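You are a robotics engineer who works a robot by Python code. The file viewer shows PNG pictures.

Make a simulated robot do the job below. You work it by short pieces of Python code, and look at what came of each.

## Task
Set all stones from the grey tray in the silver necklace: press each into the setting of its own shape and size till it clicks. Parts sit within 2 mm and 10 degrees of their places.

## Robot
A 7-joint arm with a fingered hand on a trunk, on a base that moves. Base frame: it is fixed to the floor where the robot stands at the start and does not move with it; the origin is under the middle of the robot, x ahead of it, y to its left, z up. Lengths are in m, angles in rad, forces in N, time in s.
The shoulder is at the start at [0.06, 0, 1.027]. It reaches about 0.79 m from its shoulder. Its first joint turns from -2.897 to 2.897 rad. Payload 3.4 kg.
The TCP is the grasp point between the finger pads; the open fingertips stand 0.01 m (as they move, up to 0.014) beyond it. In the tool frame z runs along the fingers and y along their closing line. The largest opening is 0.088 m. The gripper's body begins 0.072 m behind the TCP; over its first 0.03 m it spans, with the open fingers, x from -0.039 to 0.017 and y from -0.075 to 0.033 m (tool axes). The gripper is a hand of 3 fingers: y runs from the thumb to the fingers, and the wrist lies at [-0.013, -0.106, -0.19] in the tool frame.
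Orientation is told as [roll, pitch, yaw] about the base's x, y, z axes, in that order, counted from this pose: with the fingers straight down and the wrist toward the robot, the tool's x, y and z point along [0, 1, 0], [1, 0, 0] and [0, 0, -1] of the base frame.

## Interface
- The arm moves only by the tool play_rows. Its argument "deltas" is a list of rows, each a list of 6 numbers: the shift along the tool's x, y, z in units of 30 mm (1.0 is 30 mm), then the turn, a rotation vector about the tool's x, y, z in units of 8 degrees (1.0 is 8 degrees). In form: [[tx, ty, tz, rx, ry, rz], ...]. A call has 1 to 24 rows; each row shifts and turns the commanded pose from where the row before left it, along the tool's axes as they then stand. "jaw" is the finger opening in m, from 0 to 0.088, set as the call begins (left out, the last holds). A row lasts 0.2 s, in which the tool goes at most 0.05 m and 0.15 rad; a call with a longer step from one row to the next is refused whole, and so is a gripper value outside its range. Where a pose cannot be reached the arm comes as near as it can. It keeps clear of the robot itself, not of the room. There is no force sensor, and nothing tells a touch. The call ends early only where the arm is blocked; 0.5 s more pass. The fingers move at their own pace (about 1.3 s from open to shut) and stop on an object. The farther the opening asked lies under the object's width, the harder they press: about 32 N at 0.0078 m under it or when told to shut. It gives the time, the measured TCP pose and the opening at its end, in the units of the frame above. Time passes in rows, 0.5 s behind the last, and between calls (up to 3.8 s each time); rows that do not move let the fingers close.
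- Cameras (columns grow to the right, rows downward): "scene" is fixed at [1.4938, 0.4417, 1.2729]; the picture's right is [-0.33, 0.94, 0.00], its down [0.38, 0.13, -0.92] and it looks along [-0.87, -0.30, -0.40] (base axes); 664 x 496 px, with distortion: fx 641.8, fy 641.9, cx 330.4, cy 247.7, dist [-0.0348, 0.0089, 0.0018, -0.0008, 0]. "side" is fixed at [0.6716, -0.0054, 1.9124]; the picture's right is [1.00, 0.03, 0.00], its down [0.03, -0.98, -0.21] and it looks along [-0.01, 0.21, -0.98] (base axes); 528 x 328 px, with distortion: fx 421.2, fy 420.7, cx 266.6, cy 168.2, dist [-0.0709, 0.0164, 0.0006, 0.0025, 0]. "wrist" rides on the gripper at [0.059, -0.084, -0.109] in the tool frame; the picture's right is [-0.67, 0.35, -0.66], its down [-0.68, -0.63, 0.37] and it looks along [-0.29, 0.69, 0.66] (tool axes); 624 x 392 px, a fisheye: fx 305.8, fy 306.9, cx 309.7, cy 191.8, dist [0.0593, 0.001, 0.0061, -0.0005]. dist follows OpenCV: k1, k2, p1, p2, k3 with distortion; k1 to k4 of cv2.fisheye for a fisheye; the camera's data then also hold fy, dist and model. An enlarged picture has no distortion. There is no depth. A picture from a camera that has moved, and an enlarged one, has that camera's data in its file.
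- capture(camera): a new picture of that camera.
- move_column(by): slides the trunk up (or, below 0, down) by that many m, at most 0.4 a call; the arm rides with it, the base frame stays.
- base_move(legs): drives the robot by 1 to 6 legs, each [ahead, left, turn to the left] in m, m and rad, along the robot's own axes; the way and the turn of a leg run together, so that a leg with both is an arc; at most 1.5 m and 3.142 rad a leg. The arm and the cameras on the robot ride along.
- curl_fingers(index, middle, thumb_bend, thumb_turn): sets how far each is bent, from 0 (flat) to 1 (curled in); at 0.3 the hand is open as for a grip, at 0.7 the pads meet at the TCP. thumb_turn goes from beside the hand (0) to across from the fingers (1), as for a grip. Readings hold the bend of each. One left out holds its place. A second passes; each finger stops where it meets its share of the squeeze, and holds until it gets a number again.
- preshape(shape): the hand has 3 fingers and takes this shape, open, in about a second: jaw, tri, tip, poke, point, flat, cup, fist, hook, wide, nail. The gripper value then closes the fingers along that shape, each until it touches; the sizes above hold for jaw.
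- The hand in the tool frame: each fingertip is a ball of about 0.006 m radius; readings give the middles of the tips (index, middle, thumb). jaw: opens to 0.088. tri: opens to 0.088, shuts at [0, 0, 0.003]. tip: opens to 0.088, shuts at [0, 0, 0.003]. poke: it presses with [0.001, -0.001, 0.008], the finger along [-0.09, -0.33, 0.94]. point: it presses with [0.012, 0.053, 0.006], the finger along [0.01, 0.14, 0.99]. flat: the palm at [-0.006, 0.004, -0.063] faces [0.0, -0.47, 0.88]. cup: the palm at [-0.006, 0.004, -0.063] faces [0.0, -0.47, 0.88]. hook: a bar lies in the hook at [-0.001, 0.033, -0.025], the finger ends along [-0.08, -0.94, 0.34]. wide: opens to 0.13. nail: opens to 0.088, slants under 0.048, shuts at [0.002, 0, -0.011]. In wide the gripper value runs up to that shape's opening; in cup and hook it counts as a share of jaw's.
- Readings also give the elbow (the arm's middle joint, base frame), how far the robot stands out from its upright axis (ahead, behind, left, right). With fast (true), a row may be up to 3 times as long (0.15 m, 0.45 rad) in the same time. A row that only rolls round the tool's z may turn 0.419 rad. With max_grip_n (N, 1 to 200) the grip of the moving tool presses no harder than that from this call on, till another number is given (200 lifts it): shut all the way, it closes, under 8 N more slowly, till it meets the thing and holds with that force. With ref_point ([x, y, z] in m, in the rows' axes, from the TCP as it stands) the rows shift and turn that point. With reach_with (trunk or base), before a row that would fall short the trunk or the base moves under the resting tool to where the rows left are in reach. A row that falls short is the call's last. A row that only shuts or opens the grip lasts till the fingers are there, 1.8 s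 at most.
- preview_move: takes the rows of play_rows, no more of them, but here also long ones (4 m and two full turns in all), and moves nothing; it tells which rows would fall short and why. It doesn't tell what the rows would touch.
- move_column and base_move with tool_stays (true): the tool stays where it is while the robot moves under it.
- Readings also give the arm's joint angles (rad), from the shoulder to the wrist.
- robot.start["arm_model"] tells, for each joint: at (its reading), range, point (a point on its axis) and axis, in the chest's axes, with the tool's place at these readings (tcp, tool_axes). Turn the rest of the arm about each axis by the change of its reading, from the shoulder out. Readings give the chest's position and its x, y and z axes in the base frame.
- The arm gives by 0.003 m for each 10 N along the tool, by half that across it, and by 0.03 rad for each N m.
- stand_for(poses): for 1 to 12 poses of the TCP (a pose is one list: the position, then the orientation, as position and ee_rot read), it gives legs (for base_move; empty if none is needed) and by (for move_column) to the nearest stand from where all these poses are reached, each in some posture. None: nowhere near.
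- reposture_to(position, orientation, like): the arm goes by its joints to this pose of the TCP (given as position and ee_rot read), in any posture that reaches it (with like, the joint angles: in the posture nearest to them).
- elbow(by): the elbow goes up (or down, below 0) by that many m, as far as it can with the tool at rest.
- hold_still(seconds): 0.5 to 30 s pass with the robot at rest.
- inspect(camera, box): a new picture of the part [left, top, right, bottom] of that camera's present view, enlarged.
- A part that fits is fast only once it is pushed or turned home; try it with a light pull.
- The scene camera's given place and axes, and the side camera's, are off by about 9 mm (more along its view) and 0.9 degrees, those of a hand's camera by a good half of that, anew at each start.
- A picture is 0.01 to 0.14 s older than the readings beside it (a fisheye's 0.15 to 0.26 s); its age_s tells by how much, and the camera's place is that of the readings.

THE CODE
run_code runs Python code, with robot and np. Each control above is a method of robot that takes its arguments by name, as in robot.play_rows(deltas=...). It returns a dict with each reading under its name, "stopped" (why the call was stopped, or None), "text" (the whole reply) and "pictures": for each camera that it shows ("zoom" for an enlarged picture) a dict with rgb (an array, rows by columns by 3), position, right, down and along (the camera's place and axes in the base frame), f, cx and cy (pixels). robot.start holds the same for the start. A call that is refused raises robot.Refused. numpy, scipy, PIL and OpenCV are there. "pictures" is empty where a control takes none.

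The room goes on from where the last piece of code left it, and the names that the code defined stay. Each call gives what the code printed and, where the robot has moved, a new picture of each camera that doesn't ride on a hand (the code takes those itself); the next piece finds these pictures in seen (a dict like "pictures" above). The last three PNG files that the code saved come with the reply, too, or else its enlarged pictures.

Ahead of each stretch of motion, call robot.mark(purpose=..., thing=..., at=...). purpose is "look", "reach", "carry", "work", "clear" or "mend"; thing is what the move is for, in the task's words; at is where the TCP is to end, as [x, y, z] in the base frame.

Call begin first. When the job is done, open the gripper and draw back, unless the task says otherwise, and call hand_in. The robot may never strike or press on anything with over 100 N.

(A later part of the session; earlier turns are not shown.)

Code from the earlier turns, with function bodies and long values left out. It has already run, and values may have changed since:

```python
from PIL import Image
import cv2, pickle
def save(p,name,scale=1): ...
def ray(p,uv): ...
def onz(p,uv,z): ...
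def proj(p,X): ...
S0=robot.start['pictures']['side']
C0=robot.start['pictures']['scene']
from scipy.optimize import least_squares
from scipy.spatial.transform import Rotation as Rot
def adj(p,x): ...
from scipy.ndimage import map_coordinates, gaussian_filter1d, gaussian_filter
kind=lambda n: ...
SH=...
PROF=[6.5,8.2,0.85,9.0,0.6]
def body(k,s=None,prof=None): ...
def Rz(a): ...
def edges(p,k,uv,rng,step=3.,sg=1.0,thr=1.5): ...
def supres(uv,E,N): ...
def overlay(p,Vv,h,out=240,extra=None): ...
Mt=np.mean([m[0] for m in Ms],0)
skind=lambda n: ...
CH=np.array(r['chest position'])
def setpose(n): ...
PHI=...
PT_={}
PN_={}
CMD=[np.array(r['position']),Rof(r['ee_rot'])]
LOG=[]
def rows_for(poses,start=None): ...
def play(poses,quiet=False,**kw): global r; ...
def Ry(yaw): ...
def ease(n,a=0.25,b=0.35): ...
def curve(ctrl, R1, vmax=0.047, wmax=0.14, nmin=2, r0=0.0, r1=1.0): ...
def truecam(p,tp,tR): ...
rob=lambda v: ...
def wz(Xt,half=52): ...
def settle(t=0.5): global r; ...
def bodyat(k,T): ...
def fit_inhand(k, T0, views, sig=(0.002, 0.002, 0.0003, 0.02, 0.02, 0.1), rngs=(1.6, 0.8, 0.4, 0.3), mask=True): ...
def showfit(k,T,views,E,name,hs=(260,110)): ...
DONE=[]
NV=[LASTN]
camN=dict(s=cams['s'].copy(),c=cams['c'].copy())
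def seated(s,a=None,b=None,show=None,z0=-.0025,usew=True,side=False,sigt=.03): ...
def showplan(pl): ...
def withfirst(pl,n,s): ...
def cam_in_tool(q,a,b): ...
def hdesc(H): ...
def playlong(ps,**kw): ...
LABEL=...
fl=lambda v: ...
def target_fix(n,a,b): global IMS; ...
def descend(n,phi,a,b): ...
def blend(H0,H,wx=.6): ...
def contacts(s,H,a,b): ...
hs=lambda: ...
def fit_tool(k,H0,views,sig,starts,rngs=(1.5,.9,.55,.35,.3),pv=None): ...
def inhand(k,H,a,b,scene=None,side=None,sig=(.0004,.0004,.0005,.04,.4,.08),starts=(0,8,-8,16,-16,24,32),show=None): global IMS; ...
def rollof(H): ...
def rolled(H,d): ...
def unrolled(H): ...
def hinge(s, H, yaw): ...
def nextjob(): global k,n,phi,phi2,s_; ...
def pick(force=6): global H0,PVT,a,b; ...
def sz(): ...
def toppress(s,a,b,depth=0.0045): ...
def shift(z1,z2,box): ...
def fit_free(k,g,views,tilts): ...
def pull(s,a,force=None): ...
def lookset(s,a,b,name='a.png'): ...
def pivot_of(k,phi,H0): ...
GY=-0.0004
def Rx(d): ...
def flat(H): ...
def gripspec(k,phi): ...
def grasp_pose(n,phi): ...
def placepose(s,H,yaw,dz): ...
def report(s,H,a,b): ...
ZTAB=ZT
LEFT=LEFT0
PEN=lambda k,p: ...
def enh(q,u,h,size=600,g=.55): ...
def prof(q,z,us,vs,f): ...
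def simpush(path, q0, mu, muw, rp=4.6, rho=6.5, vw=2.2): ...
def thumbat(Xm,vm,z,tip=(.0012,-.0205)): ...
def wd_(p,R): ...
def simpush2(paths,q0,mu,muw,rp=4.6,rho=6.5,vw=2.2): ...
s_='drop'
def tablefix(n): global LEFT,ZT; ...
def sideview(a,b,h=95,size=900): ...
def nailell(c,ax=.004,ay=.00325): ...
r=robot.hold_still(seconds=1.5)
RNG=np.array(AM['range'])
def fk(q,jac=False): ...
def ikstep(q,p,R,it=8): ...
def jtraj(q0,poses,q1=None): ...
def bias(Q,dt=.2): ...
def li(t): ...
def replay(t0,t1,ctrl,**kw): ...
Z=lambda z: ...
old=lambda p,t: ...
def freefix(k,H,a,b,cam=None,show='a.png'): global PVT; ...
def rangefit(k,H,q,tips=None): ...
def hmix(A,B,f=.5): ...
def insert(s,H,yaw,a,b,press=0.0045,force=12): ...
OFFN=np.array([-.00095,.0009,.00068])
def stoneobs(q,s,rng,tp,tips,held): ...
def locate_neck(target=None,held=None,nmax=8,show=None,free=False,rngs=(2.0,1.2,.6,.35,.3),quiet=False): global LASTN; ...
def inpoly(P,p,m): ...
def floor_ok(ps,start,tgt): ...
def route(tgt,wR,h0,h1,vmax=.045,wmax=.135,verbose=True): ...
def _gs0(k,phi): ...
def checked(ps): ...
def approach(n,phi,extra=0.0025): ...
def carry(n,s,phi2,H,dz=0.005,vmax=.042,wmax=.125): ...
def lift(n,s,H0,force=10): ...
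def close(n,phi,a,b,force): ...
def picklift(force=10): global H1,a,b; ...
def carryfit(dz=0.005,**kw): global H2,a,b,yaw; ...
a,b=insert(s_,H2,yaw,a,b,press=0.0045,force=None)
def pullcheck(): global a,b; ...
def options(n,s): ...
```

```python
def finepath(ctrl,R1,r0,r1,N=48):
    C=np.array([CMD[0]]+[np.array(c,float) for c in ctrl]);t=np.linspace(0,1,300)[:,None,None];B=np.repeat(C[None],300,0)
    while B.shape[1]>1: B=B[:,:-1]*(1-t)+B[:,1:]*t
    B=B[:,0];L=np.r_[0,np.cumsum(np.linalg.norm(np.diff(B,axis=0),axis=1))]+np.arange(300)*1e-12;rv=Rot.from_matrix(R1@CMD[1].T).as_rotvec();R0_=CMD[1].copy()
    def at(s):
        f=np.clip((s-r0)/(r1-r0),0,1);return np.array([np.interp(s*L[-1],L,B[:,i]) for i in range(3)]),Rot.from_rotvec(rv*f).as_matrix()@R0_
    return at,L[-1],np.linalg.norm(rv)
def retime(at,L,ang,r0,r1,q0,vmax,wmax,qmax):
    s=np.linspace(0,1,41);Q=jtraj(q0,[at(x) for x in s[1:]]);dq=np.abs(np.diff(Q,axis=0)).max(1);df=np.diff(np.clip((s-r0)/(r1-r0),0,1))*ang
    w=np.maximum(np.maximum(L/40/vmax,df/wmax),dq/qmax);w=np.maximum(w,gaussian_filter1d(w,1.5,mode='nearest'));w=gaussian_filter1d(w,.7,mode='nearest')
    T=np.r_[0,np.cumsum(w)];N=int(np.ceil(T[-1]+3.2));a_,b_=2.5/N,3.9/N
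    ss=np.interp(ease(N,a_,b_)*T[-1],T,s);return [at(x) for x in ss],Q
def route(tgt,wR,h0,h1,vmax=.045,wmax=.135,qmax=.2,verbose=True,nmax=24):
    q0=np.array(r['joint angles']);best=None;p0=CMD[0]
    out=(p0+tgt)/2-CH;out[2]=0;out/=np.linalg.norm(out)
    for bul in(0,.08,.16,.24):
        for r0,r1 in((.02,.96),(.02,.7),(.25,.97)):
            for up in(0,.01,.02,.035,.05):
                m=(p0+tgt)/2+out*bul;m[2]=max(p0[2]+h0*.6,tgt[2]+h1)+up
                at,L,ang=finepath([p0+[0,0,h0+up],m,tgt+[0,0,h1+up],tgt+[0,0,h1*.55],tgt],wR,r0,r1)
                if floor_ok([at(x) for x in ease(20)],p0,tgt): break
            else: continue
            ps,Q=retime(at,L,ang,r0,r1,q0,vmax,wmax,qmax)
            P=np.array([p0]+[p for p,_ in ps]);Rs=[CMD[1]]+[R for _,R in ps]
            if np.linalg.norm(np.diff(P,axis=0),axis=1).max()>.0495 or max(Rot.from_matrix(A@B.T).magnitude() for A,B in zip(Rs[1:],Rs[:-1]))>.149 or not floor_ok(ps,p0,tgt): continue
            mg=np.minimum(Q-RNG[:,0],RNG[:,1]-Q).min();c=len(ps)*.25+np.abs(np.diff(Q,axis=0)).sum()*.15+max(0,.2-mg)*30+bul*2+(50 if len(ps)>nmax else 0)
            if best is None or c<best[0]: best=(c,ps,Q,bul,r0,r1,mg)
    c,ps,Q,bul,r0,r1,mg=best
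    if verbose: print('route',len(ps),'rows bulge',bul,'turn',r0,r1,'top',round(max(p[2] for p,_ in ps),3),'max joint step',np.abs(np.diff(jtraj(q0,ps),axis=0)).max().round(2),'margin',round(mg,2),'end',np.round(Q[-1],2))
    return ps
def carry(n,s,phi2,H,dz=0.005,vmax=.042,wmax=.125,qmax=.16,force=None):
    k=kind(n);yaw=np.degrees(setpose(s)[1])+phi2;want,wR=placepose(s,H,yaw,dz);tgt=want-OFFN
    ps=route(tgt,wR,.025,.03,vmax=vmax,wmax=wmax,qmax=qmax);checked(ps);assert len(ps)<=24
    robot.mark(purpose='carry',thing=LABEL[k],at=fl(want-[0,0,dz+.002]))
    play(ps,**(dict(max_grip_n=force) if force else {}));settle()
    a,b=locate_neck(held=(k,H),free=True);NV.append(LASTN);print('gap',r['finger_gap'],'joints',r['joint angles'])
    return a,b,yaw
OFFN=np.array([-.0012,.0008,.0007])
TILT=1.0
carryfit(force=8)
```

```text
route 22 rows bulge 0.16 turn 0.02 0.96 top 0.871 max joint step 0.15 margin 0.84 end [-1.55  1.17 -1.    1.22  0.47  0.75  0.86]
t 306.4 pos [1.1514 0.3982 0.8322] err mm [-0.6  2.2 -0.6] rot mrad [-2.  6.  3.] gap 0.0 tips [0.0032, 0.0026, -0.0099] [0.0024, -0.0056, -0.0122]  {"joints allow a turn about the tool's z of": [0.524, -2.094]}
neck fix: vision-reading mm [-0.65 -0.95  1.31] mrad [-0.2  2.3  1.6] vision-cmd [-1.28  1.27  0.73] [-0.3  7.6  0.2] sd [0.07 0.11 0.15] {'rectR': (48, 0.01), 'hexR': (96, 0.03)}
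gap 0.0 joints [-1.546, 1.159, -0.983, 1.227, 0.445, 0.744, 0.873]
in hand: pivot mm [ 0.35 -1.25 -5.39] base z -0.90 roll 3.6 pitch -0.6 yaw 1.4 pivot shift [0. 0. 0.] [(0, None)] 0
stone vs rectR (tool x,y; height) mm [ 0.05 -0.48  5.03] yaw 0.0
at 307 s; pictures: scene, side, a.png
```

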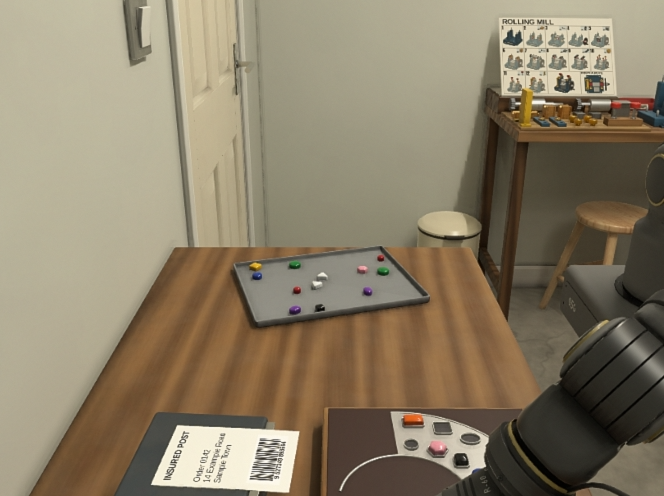

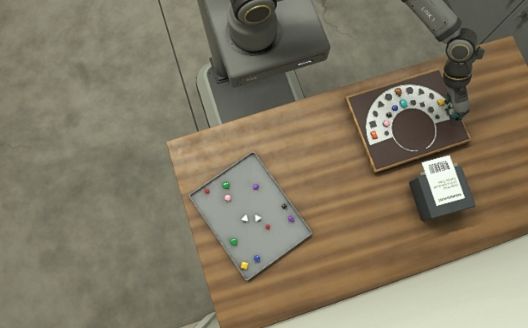

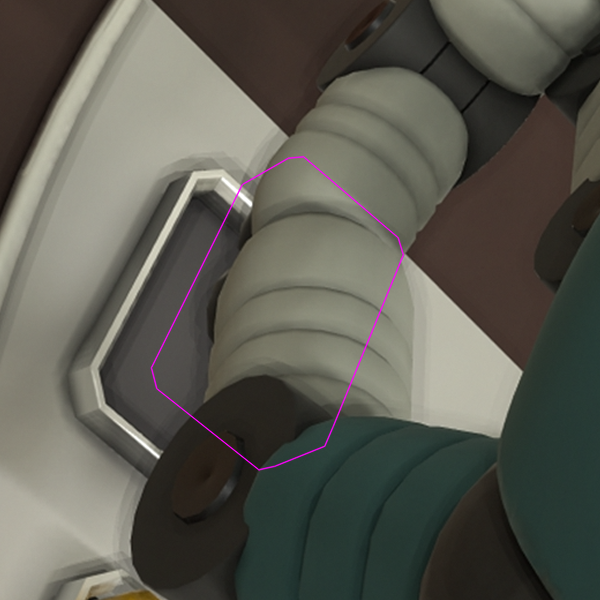

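```python
ps_=robot.inspect(camera='side',box=[300,30,528,260])['pictures']['zoom']['rgb'];Image.fromarray(ps_).resize((1100,int(1100*ps_.shape[0]/ps_.shape[1]))).save('a.png')
pw=robot.capture(camera='wrist')['pictures']['wrist']['rgb'];Image.fromarray(pw).resize((1248,784)).save('b.png')
ps_=robot.inspect(camera='scene',box=[60,300,560,496])['pictures']['zoom']['rgb'];Image.fromarray(ps_).resize((1300,int(1300*ps_.shape[0]/ps_.shape[1]))).save('c.png')
```

```text
at 307 s; pictures: a.png, b.png, c.png
```

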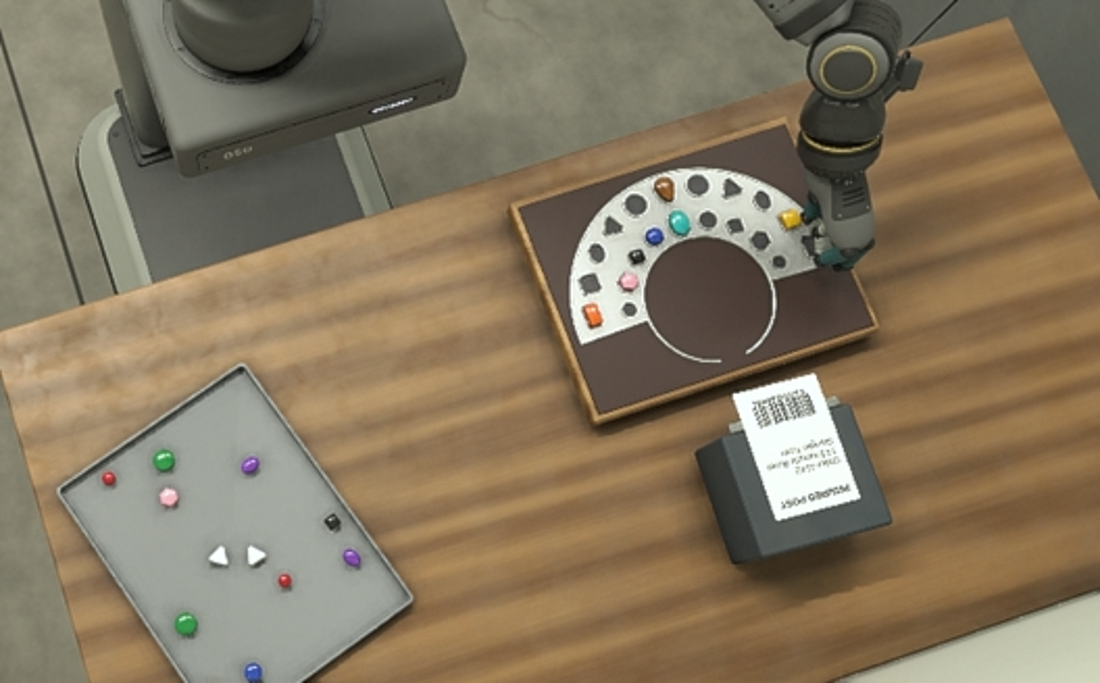

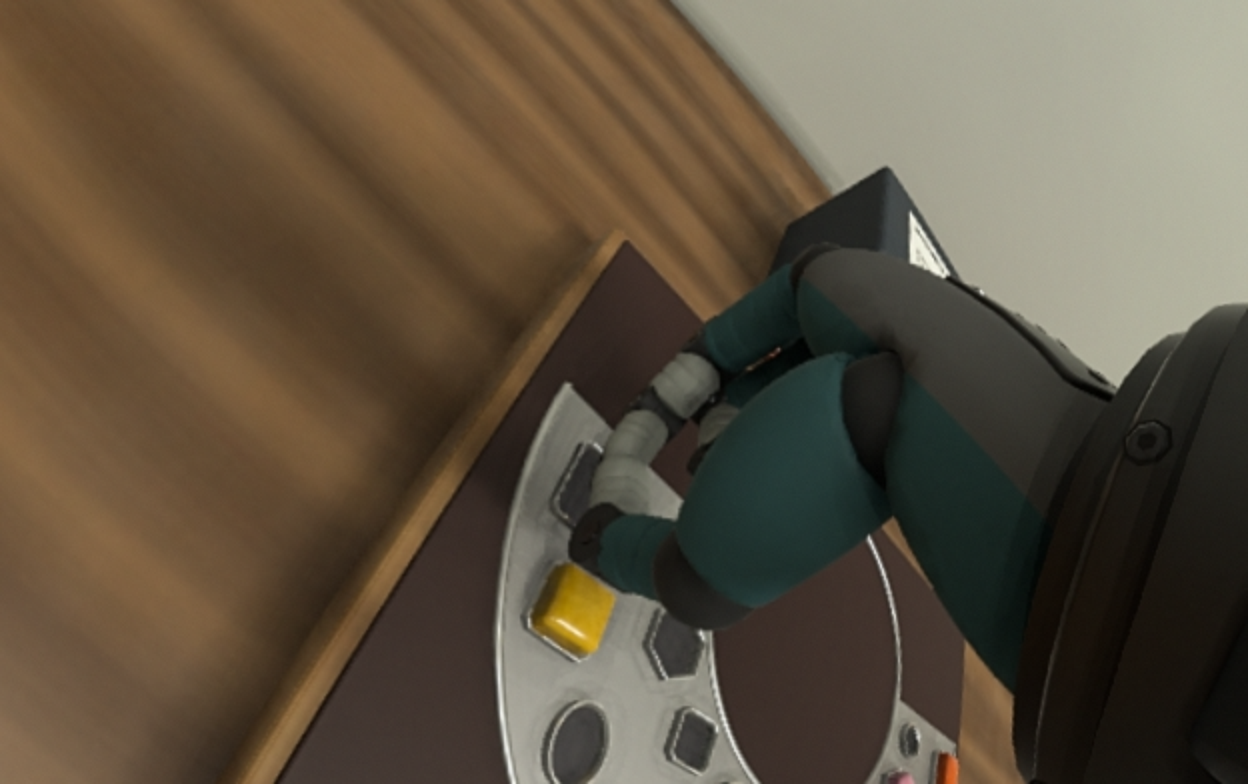

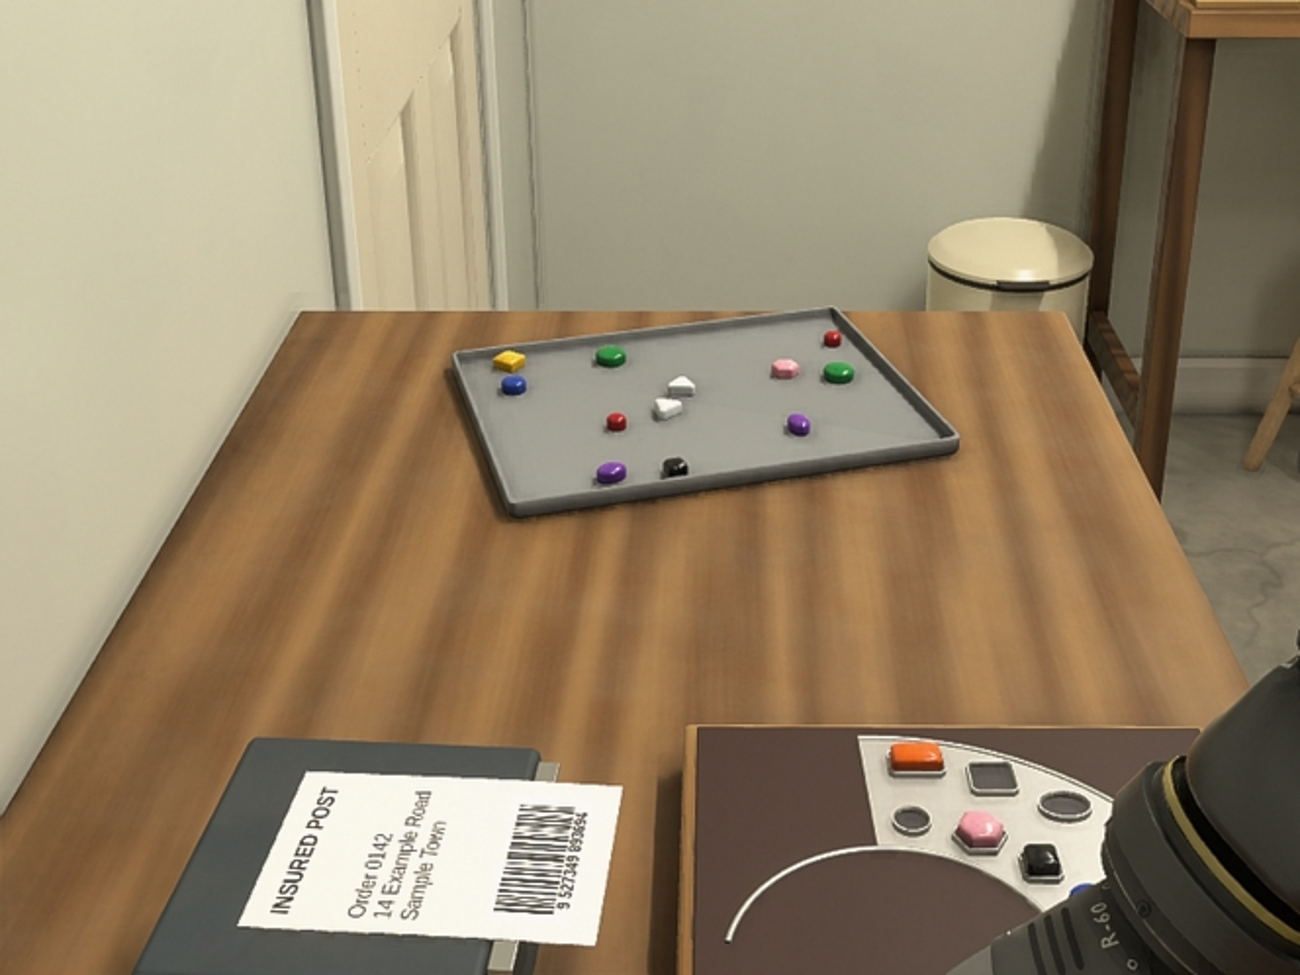

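```python
z=robot.inspect(camera='wrist',box=[345,137,425,217])['pictures']['zoom'];Image.fromarray(z['rgb']).resize((800,800)).save('a.png')
q=truecam(z,a,b);im=z['rgb'].astype(float);lab=cv2.cvtColor(z['rgb'].astype(np.float32)/255,cv2.COLOR_RGB2Lab);m=(lab[...,1]>25)&(lab[...,2]>25);print(m.sum())
if m.sum():
    yy,xx=np.nonzero(m);u=np.array([[xx.mean(),yy.mean()]]);print(u,[np.round(onz(q,u,zz)[0],4) for zz in(0.805,0.83)])
qs=adj(S0,camN['s'])
for zz in(0.801,0.86,0.9): print(zz,np.round(onz(qs,np.array([[411,181],[423,221],[473,209],[461,166],[422,163],[450,157.]]),zz)[:,:2],3).tolist())
qc=adj(C0,camN['c'])
p0,p1_=LOG[-2][0],LOG[-1][0]
zs=robot.inspect(camera='side',box=[400,135,480,215])['pictures']['zoom']['rgb'];zc=robot.inspect(camera='scene',box=[240,396,380,496])['pictures']['zoom']['rgb']
save(np.hstack([cv2.resize(zs,(700,700)),cv2.resize(zc,(980,700))]),'b.png')
```

```text
110
[[286.4545 333.3545]] [array([1.1368, 0.2478, 0.805 ]), array([1.1442, 0.292 , 0.83  ])]
0.801 [[1.051, 0.206], [1.079, 0.1], [1.216, 0.136], [1.19, 0.253], [1.083, 0.257], [1.161, 0.277]]
0.86 [[1.03, 0.195], [1.057, 0.094], [1.187, 0.129], [1.162, 0.239], [1.061, 0.243], [1.135, 0.262]]
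0.9 [[1.016, 0.187], [1.042, 0.091], [1.167, 0.123], [1.143, 0.23], [1.046, 0.234], [1.117, 0.252]]
at 307 s; pictures: a.png, b.png
```

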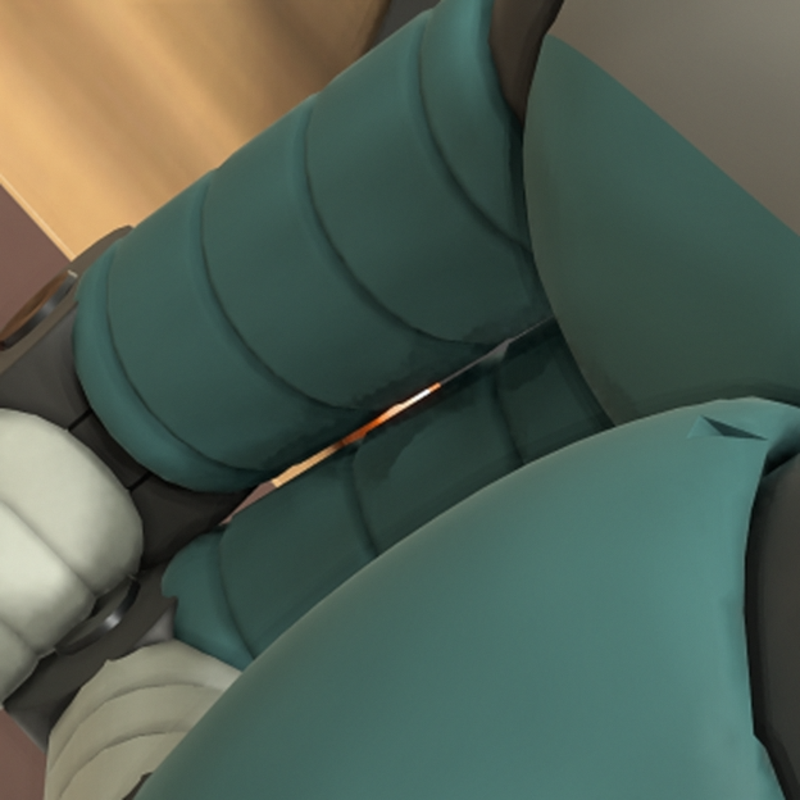

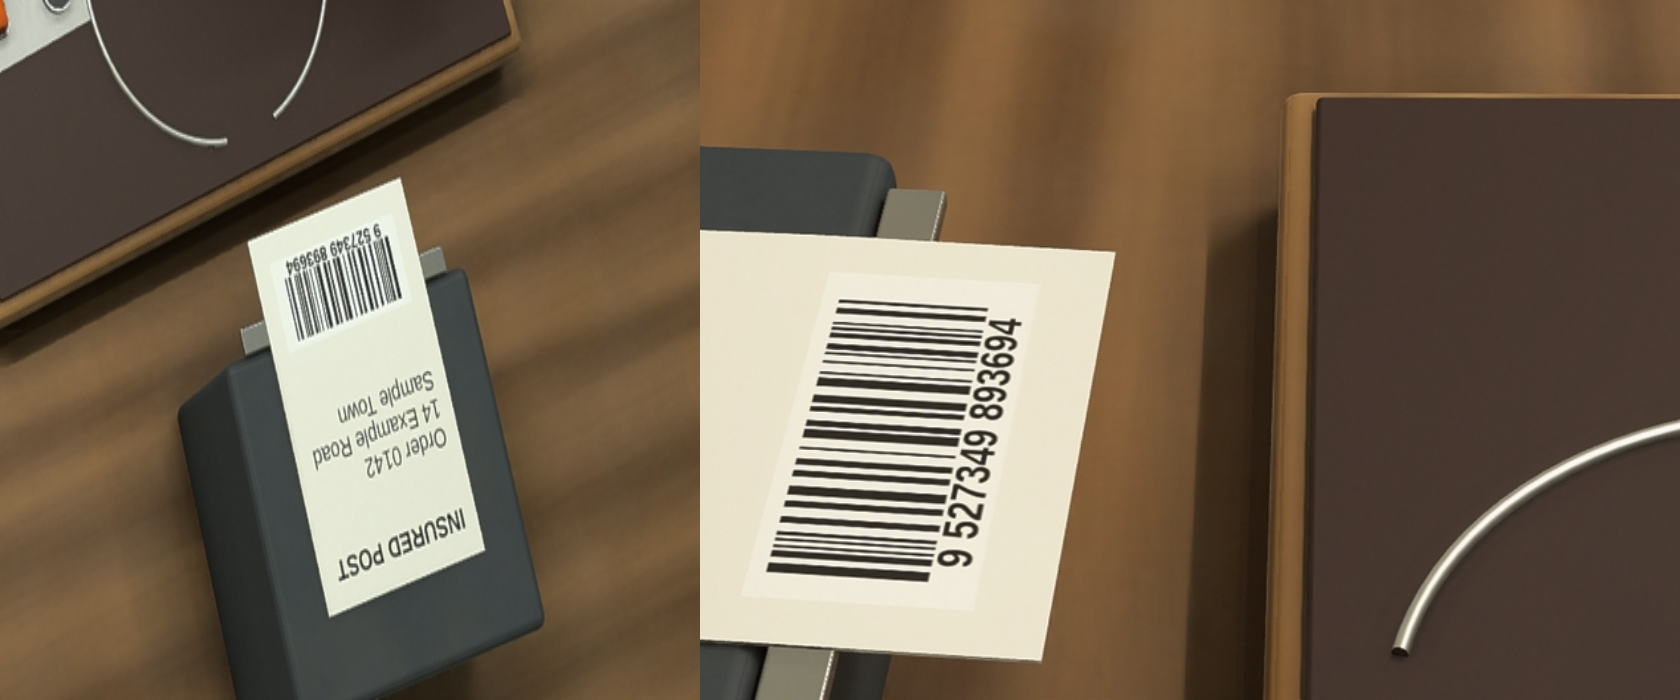

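```python
zs_=adj(robot.inspect(camera='side',box=[400,135,480,215])['pictures']['zoom'],camN['s']);zc_=adj(robot.inspect(camera='scene',box=[240,396,380,496])['pictures']['zoom'],camN['c'])
print(zs_['rgb'].shape,zc_['rgb'].shape)
def us(p): return np.array([p],float)*[zs_['rgb'].shape[1]/700,zs_['rgb'].shape[0]/700]
def uc(p): return (np.array([p],float)-[700,0])*[zc_['rgb'].shape[1]/980,zc_['rgb'].shape[0]/700]
def tri2(q1,u1,q2,u2):
    d1,d2=ray(q1,u1)[0],ray(q2,u2)[0];t=np.linalg.lstsq(np.c_[d1,-d2],q2['position']-q1['position'],rcond=None)[0];A,B=q1['position']+t[0]*d1,q2['position']+t[1]*d2;return (A+B)/2,np.linalg.norm(A-B)
L1,e=tri2(zs_,us((248,241)),zc_,uc((1115,252)));print('label near-left',L1,e)
L2,e=tri2(zs_,us((401,178)),zc_,uc((1042,661)));print('label near-right',L2,e)
B1,e=tri2(zs_,us((240,330)),zc_,uc((946,192)));print('bar',B1,e)
PR=onz(zs_,np.vstack([us(p) for p in((230,366),(465,269),(543,622))]),L1[2]-.001);print('printer top',PR)
print('base corner',onz(zs_,us((178,412)),.801))
print('box edge',onz(zs_,np.vstack([us((0,327)),us((520,42))]),.824))
keep=[CMD[0].copy(),CMD[1].copy()];l0,l1=LOG[-2],LOG[-1];CMD[0],CMD[1]=l0[0],l0[1];p0=l0[0];tg=l1[0]
out=(p0+tg)/2-CH;out[2]=0;out/=np.linalg.norm(out)
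for up in(0,.01,.02,.035,.05):
    m=(p0+tg)/2+out*.16;m[2]=max(p0[2]+.015,tg[2]+.03)+up
    at,L,ang=finepath([p0+[0,0,.025+up],m,tg+[0,0,.03+up],tg+[0,0,.0165],tg],l1[1],.02,.96)
    if floor_ok([at(x) for x in ease(20)],p0,tg): break
CMD[0],CMD[1]=keep
for s in np.linspace(.45,.95,11):
    p,R=at(s);print(round(s,2),np.round(p,3),'index knuckle',np.round(p+R@[.005,.045,-.03],3))
```

```text
(328, 528, 3) (498, 664, 3)
label near-left [1.0542 0.241  0.8755] 1.7733258614183787e-05
label near-right [1.127  0.2627 0.8755] 0.00046391194263036955
bar [1.0496 0.2145 0.8749] 3.8446725682092126e-05
printer top [[1.0447 0.2037 0.8745]
 [1.1561 0.2365 0.8745]
 [1.1856 0.1343 0.8745]]
base corner [[1.0449 0.2032 0.801 ]]
box edge [[0.9507 0.2221 0.824 ]
 [1.2117 0.3214 0.824 ]]
0.45 [0.901 0.159 0.868] index knuckle [0.936 0.129 0.898]
0.5 [0.928 0.177 0.87 ] index knuckle [0.962 0.146 0.899]
0.55 [0.955 0.196 0.87 ] index knuckle [0.987 0.163 0.9  ]
0.6 [0.981 0.216 0.871] index knuckle [1.011 0.182 0.9  ]
0.65 [1.006 0.236 0.871] index knuckle [1.035 0.201 0.9  ]
0.7 [1.031 0.258 0.87 ] index knuckle [1.058 0.222 0.9  ]
0.75 [1.055 0.28  0.869] index knuckle [1.081 0.243 0.899]
0.8 [1.078 0.303 0.867] index knuckle [1.102 0.265 0.897]
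0.85 [1.1   0.327 0.865] index knuckle [1.123 0.288 0.894]
0.9 [1.12  0.352 0.86 ] index knuckle [1.142 0.311 0.889]
0.95 [1.14  0.377 0.853] index knuckle [1.159 0.336 0.882]
at 307 s; pictures: 1319_zoom.png, 1320_zoom.png
```

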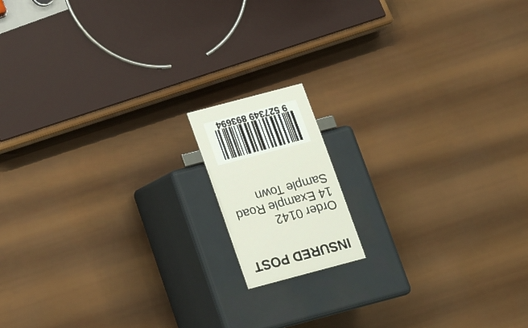

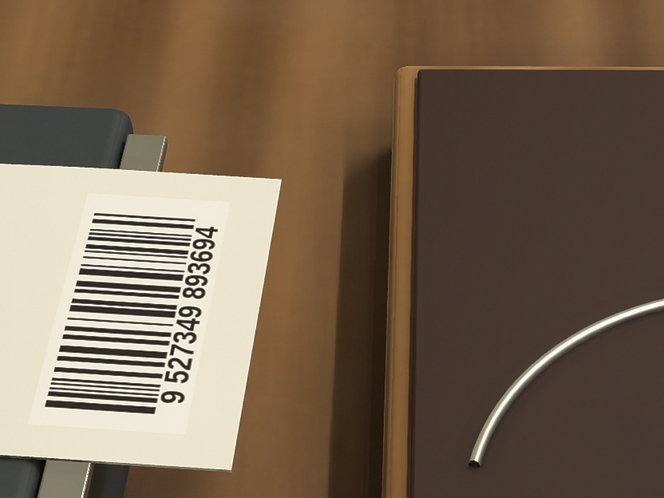

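```python
TILT=0.0
PF0=np.array([1.0447,0.2035]);eA=np.array([1.1561-1.0447,0.2365-0.2037]);eA/=np.linalg.norm(eA);eD=np.array([-eA[1],eA[0]])
AD=lambda p:np.round([(p[:2]-PF0)@eA*1000,(p[:2]-PF0)@eD*1000,(p[2]-ZTAB)*1000 if len(p)>2 else 0],1)
XY=lambda A,D,h:np.r_[PF0+eA*A/1000+eD*D/1000,ZTAB+h/1000]
yawP=np.degrees(np.arctan2(-eD[1],-eD[0]));print(yawP,AD(np.array([1.1368,.2478,.805])),AD(L1),AD(L2),AD(np.array([.9507,.2221,.824])),AD(np.array([1.2117,.3214,.824])),AD(CMD[0]))
tgt=XY(104,135,85);print(tgt)
ps=curve([CMD[0]+[0,0,.035],tgt],Ry(yawP),vmax=.03);checked(ps)
robot.mark(purpose='mend',thing='orange bar that fell between box and printer',at=fl(tgt))
play(ps)
r=robot.curl_fingers(index=0.12,middle=0.12,thumb_bend=0.0,thumb_turn=0.0);print(r['fingertips'],r['bend'],r['shape']);settle()
pw=robot.capture(camera='wrist')['pictures']['wrist']['rgb'];Image.fromarray(pw).resize((1248,784)).save('b.png')
```

```text
-73.59375373403128 [100.9  16.5   3.9] [19.7 33.3 74.4] [95.6 33.5 74.4] [-84.9  44.4  22.9] [193.5  65.9  22.9] [157.3 154.3  31.7]
[1.1063 0.3624 0.8861]
t 308.2 pos [1.107  0.3636 0.8866] err mm [0.7 1.2 0.5] rot mrad [5. 6. 3.] gap 0.0 tips [0.0032, 0.0026, -0.0099] [0.0024, -0.0056, -0.0122]  {"joints allow a turn about the tool's z of": [0.873, -2.269]}
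[[0.0048, 0.0169, -0.0027], [-0.008, -0.0021, -0.0386], [0.0035, -0.0304, -0.0013]] [0.66, 0.92, 0.44, 1.0] fingers
at 310 s; pictures: scene, side, b.png
```

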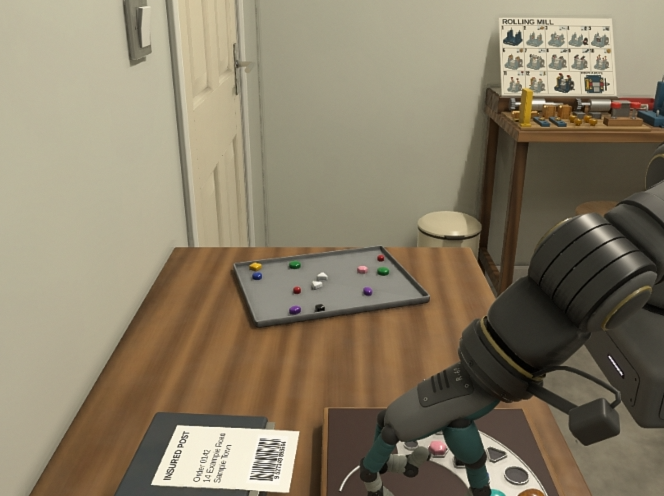

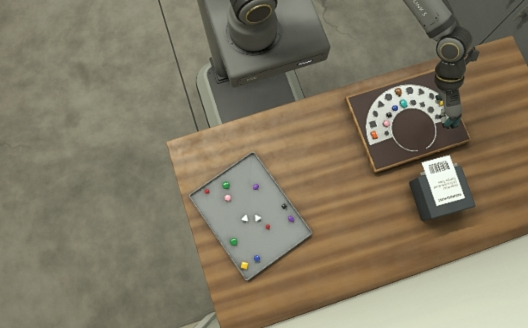

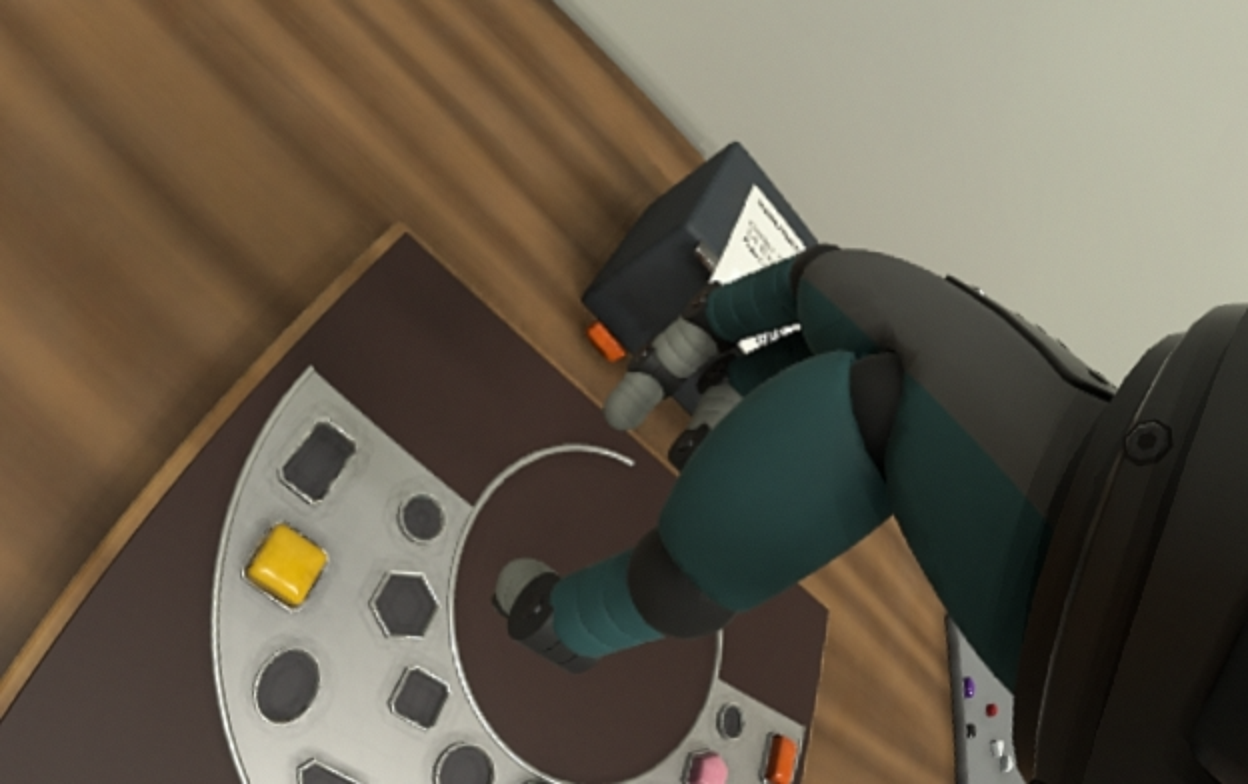

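```python
print(r['time_s'],r['fingertips'],r['bend'])
a,b=locate_neck(free=True)
Xo=XY(101,14,4);z=wz((Xo-a)@b,45);q=truecam(z,a,b)
best=None
for th in(-20,0,20):
  for A_,D_ in((101,10),(104,14),(98,16)):
    T,x,rs,E=fit_inhand('orange',(XY(A_,D_,0),Rz(np.radians(yawP+90+th))),[(q,None)],sig=(.005,.005,.0002,.01,.01,.4),rngs=(5,3,2,1.4,.9,.5,.4))
    sc=np.exp(-(supres(proj(q,bodyat('orange',T)),*E[0][:2])/E[0][2]/.15)**2).sum()
    if best is None or sc>best[0]: best=(sc,T,rs,E)
sc,To,rs,E=best;print(AD(To[0]),np.degrees(np.arctan2(To[1][1,0],To[1][0,0]))-yawP-90,rs,sc)
im=showfit('orange',To,[(q,None)],E,None,[200])[0];u=proj(q,bodyat('orange',To).mean(0))[0]
for e in (proj(q,np.array([XY(A_,0,0) for A_ in np.arange(60,116.1,2)]))-u+200)*1.5: cv2.circle(im,(int(e[0]),int(e[1])),2,(0,255,0),-1)
save(np.hstack([im,enh(q,u,110,600,.7)]),'a.png')
```

```text
310.0 [[0.0045, 0.0252, -0.0009], [-0.0079, -0.0008, -0.0359], [0.0063, -0.039, 0.0007]] [0.55, 0.89, 0.38, 0.97]
neck fix: vision-reading mm [-1.41  0.62 -0.2 ] mrad [ 0.3  0.7 -0.7] vision-cmd [-0.64  1.84  0.19] [4.3 8.2 2.8] sd [0.09 0.09 0.09] {'redR': (104, 0.06), 'hexR': (149, 0.09), 'blackR': (77, 0.05), 'rectR': (162, 0.02), 'ovalR': (136, 0.05)}
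[103.9  14.   -0. ] -0.010432435206041646 [(43, 0.03)] 32.42274964384437
at 310 s; pictures: a.png
```

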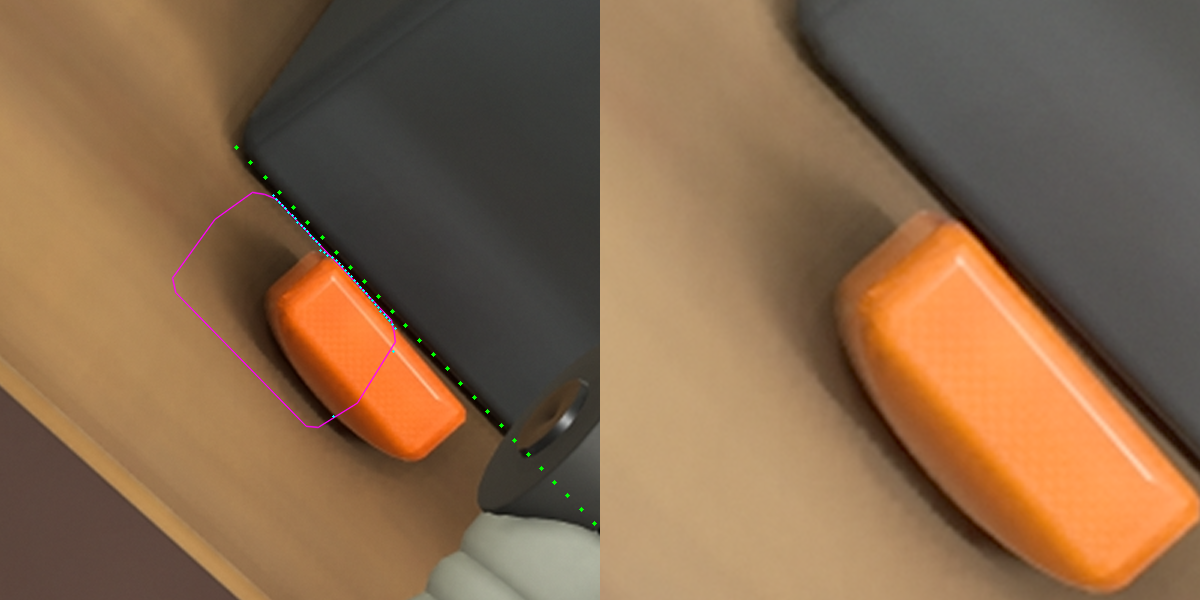

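```python
HT=PROF[3]/1000;Wo=SH['orange'][1]/1000
cands={'up':(np.eye(3),np.zeros(3)),'down':(Rx(180),np.array([0,0,HT])),'side, dome to box':(Rx(-90),np.array([0,-HT/2,Wo/2])),'side, dome to printer':(Rx(90),np.array([0,HT/2,Wo/2]))}
ims=[];FT={}
for nm,(R_0,o_) in cands.items():
    best=None
    for th in(-8,8):
      for A_,D_ in((92,12),(92,16),(90,14)):
        Rw=Rz(np.radians(yawP+90+th))
        T,x,rs,E=fit_inhand('orange',(XY(A_,D_,0)+Rw@o_,Rw@R_0),[(q,None)],sig=(.005,.005,.0002,.01,.01,.4),rngs=(4,3,2,1.4,.9,.5,.4))
        sc=np.exp(-(supres(proj(q,bodyat('orange',T)),*E[0][:2])/E[0][2]/.15)**2).sum() if len(E[0][0]) else 0
        if best is None or sc>best[0]: best=(sc,T,rs,E)
    sc,T,rs,E=best;FT[nm]=T;print(nm,AD(bodyat('orange',T).mean(0)),round(np.degrees(np.arctan2(T[1][1,0],T[1][0,0]))-yawP-90,1),rs,round(sc))
    im=showfit('orange',T,[(q,None)],E,None,[110])[0];u=proj(q,bodyat('orange',T).mean(0))[0];Vv=bodyat('orange',T);N_=len(Vv)//4
    for j in range(4):
        cv2.polylines(im,[((proj(q,Vv[j*N_:(j+1)*N_])-u+110)*300/110).astype(np.int32)],True,(0,0,255) if j==0 else (255,255,255),1)
    ims.append(im)
save(np.vstack([np.hstack(ims[:2]),np.hstack(ims[2:])]),'a.png')
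```

```text
up [94.8 14.4  5.1] -6.8 [(69, 0.12)] 33
down [94.7 11.7  2.6] -8.0 [(63, 0.13)] 32
side, dome to box [94.3 13.1  5.8] 1.8 [(57, 0.17)] 25
side, dome to printer [91.7 15.8  5.8] 5.9 [(37, 0.12)] 20
at 310 s; pictures: a.png
```

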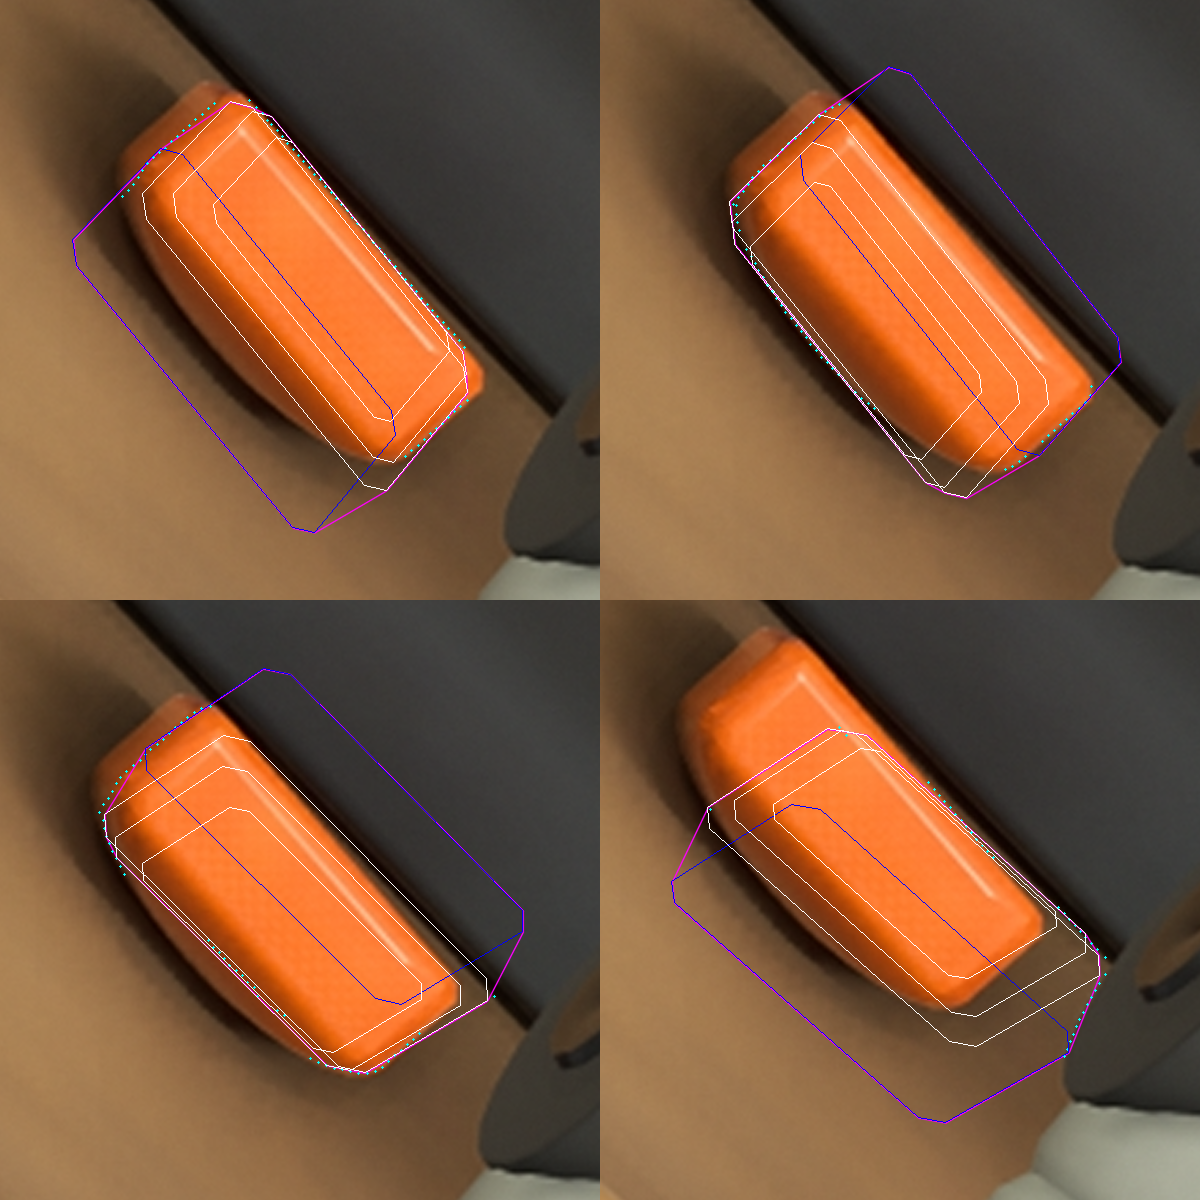

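```python
Xo=XY(94,13,4);z=wz((Xo-a)@b,22);q=truecam(z,a,b);print(z['f'],np.linalg.norm(Xo-q['position']),np.degrees(np.arcsin((q['position']-Xo)[2]/np.linalg.norm(Xo-q['position']))),AD(q['position']))
im=z['rgb'];lab=cv2.cvtColor(im,cv2.COLOR_RGB2Lab);L_=cv2.createCLAHE(4,(4,4)).apply(lab[...,0]);im2=cv2.cvtColor(np.dstack([L_,lab[...,1],lab[...,2]]),cv2.COLOR_Lab2RGB)
save(np.hstack([im,im2]),'a.png')
```

```text
2327.8 0.2916478191513608 41.03687971090595 [160.9 222.6 195.5]
at 310 s; pictures: a.png
```

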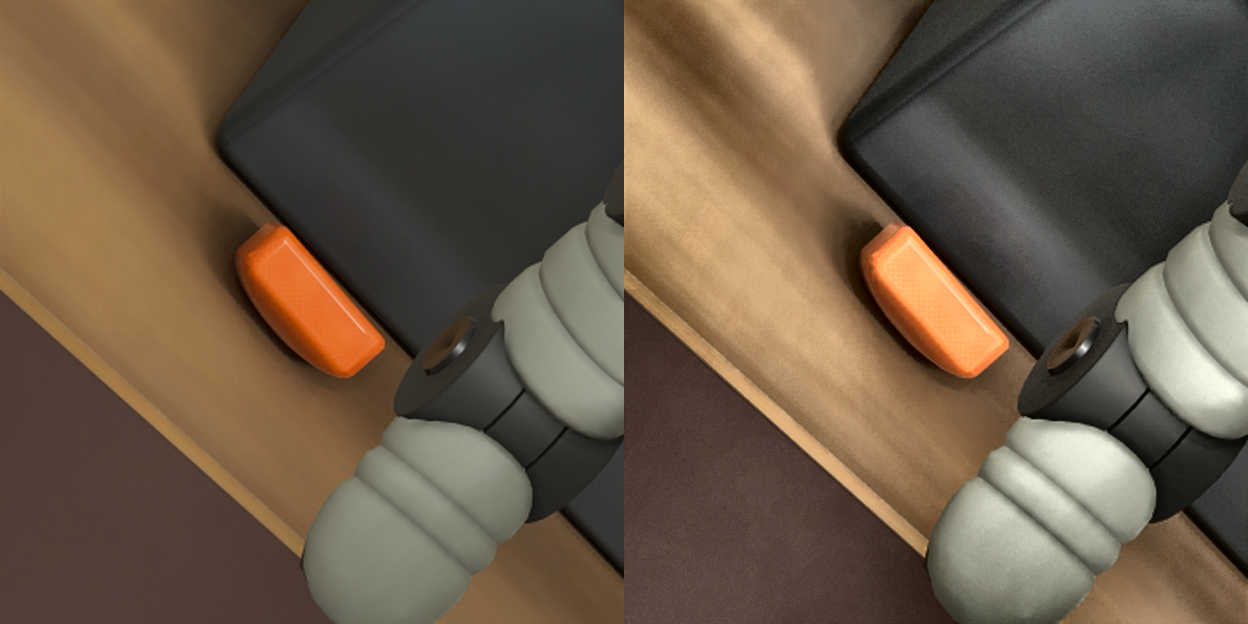

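```python
def stone_on_table(p,k='orange'):
    # p: A, D (mm), yaw, theta (deg), pitch
    R=Rz(np.radians(yawP+90+p[2]))@Rot.from_rotvec([0,np.radians(p[4]),0]).as_matrix()@Rx(-p[3]);V=body(k)@R.T;c=R@[0,0,.0036]
    return XY(p[0],p[1],0)-np.r_[c[:2],V[:,2].min()],R
def fit_table(views,p0,rngs=(3,2,1.4,.9,.6,.4),k='orange'):
    p=np.array(p0,float)
    for rng in rngs:
        E=[]
        for q in views:
            Vv=bodyat(k,stone_on_table(p));ppm=q['f']/((Vv.mean(0)-q['position'])@q['along'])/1000
            e,nn=edges(q,k,proj(q,Vv),max(2,rng*ppm),step=3,sg=1.3,thr=1.);E.append((e,nn,ppm))
        p=least_squares(lambda p:np.concatenate([rob(supres(proj(q,bodyat(k,stone_on_table(p))),e,nn)/ppm/(rng/3))*.35 for q,(e,nn,ppm) in zip(views,E)]+[(p-p0)/[5,5,20,30,3]]),p).x
    rs=[supres(proj(q,bodyat(k,stone_on_table(p))),e,nn)/ppm for q,(e,nn,ppm) in zip(views,E)]
    return p,sum(np.exp(-(v/.15)**2).sum() for v in rs),E
qA=q;res=[]
for th in(100,120,135,150,165):
    p,sc,E=fit_table([qA],[94.5,13,-5,th,0]);print(th,np.round(p,1),round(sc));res.append((sc,p,E))
sc,pO,E=max(res,key=lambda t:t[0]);T=stone_on_table(pO)
def wire(q,k,T,h,E=None):
    im=showfit(k,T,[(q,None)],E,None,[h])[0] if E else overlay(q,bodyat(k,T),h,600);Vv=bodyat(k,T);u=proj(q,Vv.mean(0))[0];N_=len(Vv)//4
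    for j in range(4): cv2.polylines(im,[((proj(q,Vv[j*N_:(j+1)*N_])-u+h)*300/h).astype(np.int32)],True,(0,0,255) if j==0 else (255,255,255),1)
    return im
save(wire(qA,'orange',T,115,E),'a.png')
```

```text
100 [ 96.3  15.2  -3.9 131.7  -1. ] 76
120 [ 96.3  15.1  -4.3 131.9  -1.2] 102
135 [ 96.3  15.   -4.7 133.   -1. ] 71
150 [ 96.1  14.5  -0.  143.6   0.9] 69
165 [ 96.1  14.5  -1.2 143.5   1.3] 80
at 310 s; pictures: a.png
```

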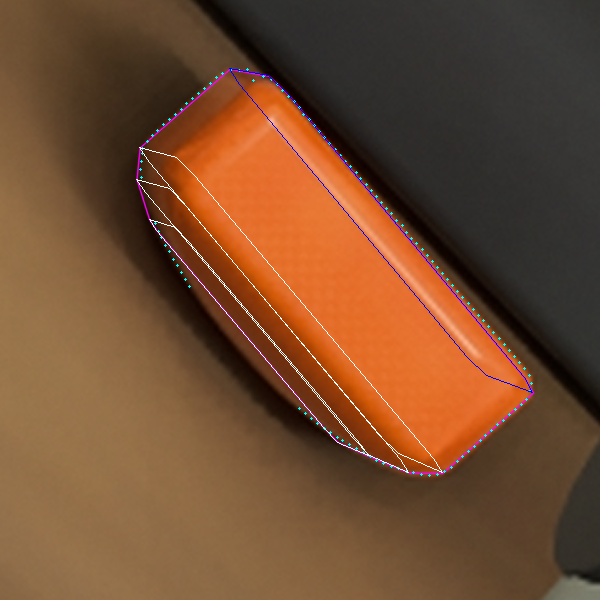

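```python
def Ryt(d): return Rot.from_rotvec([0,np.radians(d),0]).as_matrix()
LEAN=-36
def leanpose(T,lean,zc=-.0043,xc=.0013):
    c=T[0]+T[1]@[0,-.0031,.0029];yw=np.degrees(np.arctan2(T[1][1,0],T[1][0,0]));R=Ry(yw)@Ryt(lean)
    return c-R@[xc,GY,zc],R,c
want,wR,cpt=leanpose(T,LEAN);print(AD(want),AD(cpt),'cam',AD(want+wR@Mt),'wrist',AD(want+wR@[-.013,-.106,-.19]),round(wd_(want,wR),3))
hov=want-wR[:,2]*.05
ps=curve([CMD[0]+[0,0,.01],hov-wR[:,2]*.06,hov],wR,r0=0,r1=.75,vmax=.03)
print(len(ps),robot.preview_move(deltas=rows_for(ps))['text'].split('\n')[0])
Q=jtraj(r['joint angles'],ps+[(want,wR)]);print(np.round(Q[-1],2),np.abs(np.diff(Q,axis=0)).max())
for p,R in ps[::2]+ps[-1:]: print(AD(p),'index',AD(p+R@[.005,.05,-.02]),'cam',AD(p+R@Mt),'body',AD(p+R@[-.039,-.02,-.072]))
```

```text
[96.5 13.1  6.3] [96.3 16.7  9. ] cam [ 21.9 132.3  59.6] wrist [ -1.7 121.9 167.7] 0.489
22 every row is in reach
[-0.44  0.96  0.25  1.36 -0.31 -0.01 -0.84] 0.183801330418362
[104.  134.8  85.9] index [110.   85.  106.2] cam [163.6 219.7 194.8] body [ 65.1 154.6 158.1]
[103.8 130.3  89.1] index [115.4  82.1 110.6] cam [158.2 224.4 193.1] body [ 65.5 148.5 162. ]
[103.2 119.7  90.3] index [125.   76.  113.6] cam [145.  229.  184.9] body [ 66.6 135.4 164.6]
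[102.5 106.1  88.8] index [135.9  71.  112.8] cam [123.5 230.  171.5] body [ 68.8 119.2 165. ]
[101.8  92.9  85.1] index [144.4  68.9 108.2] cam [ 98.2 225.  156.9] body [ 71.7 104.3 163. ]
[101.1  80.3  79.6] index [149.9  69.2 100.2] cam [ 70.9 213.7 142.4] body [ 75.   91.1 159. ]
[100.4  68.6  72.6] index [151.8  71.1  89.3] cam [ 43.6 196.  128.7] body [ 78.5  79.8 153.1]
[99.7 57.9 64.1] index [150.8  69.9  77.3] cam [ 25.1 177.2 117.3] body [ 80.6  70.1 145.3]
[99.2 50.  56.2] index [150.3  62.1  69.5] cam [ 24.6 169.3 109.5] body [ 80.1  62.3 137.4]
[98.9 45.2 50.5] index [149.9  57.2  63.7] cam [ 24.3 164.4 103.7] body [ 79.7  57.4 131.6]
[98.7 42.8 47.3] index [149.7  54.8  60.5] cam [ 24.1 162.  100.6] body [ 79.6  55.  128.5]
[98.7 42.4 46.8] index [149.7  54.4  60. ] cam [ 24.1 161.7 100. ] body [ 79.5  54.6 127.9]
at 310 s; pictures: scene, side
```

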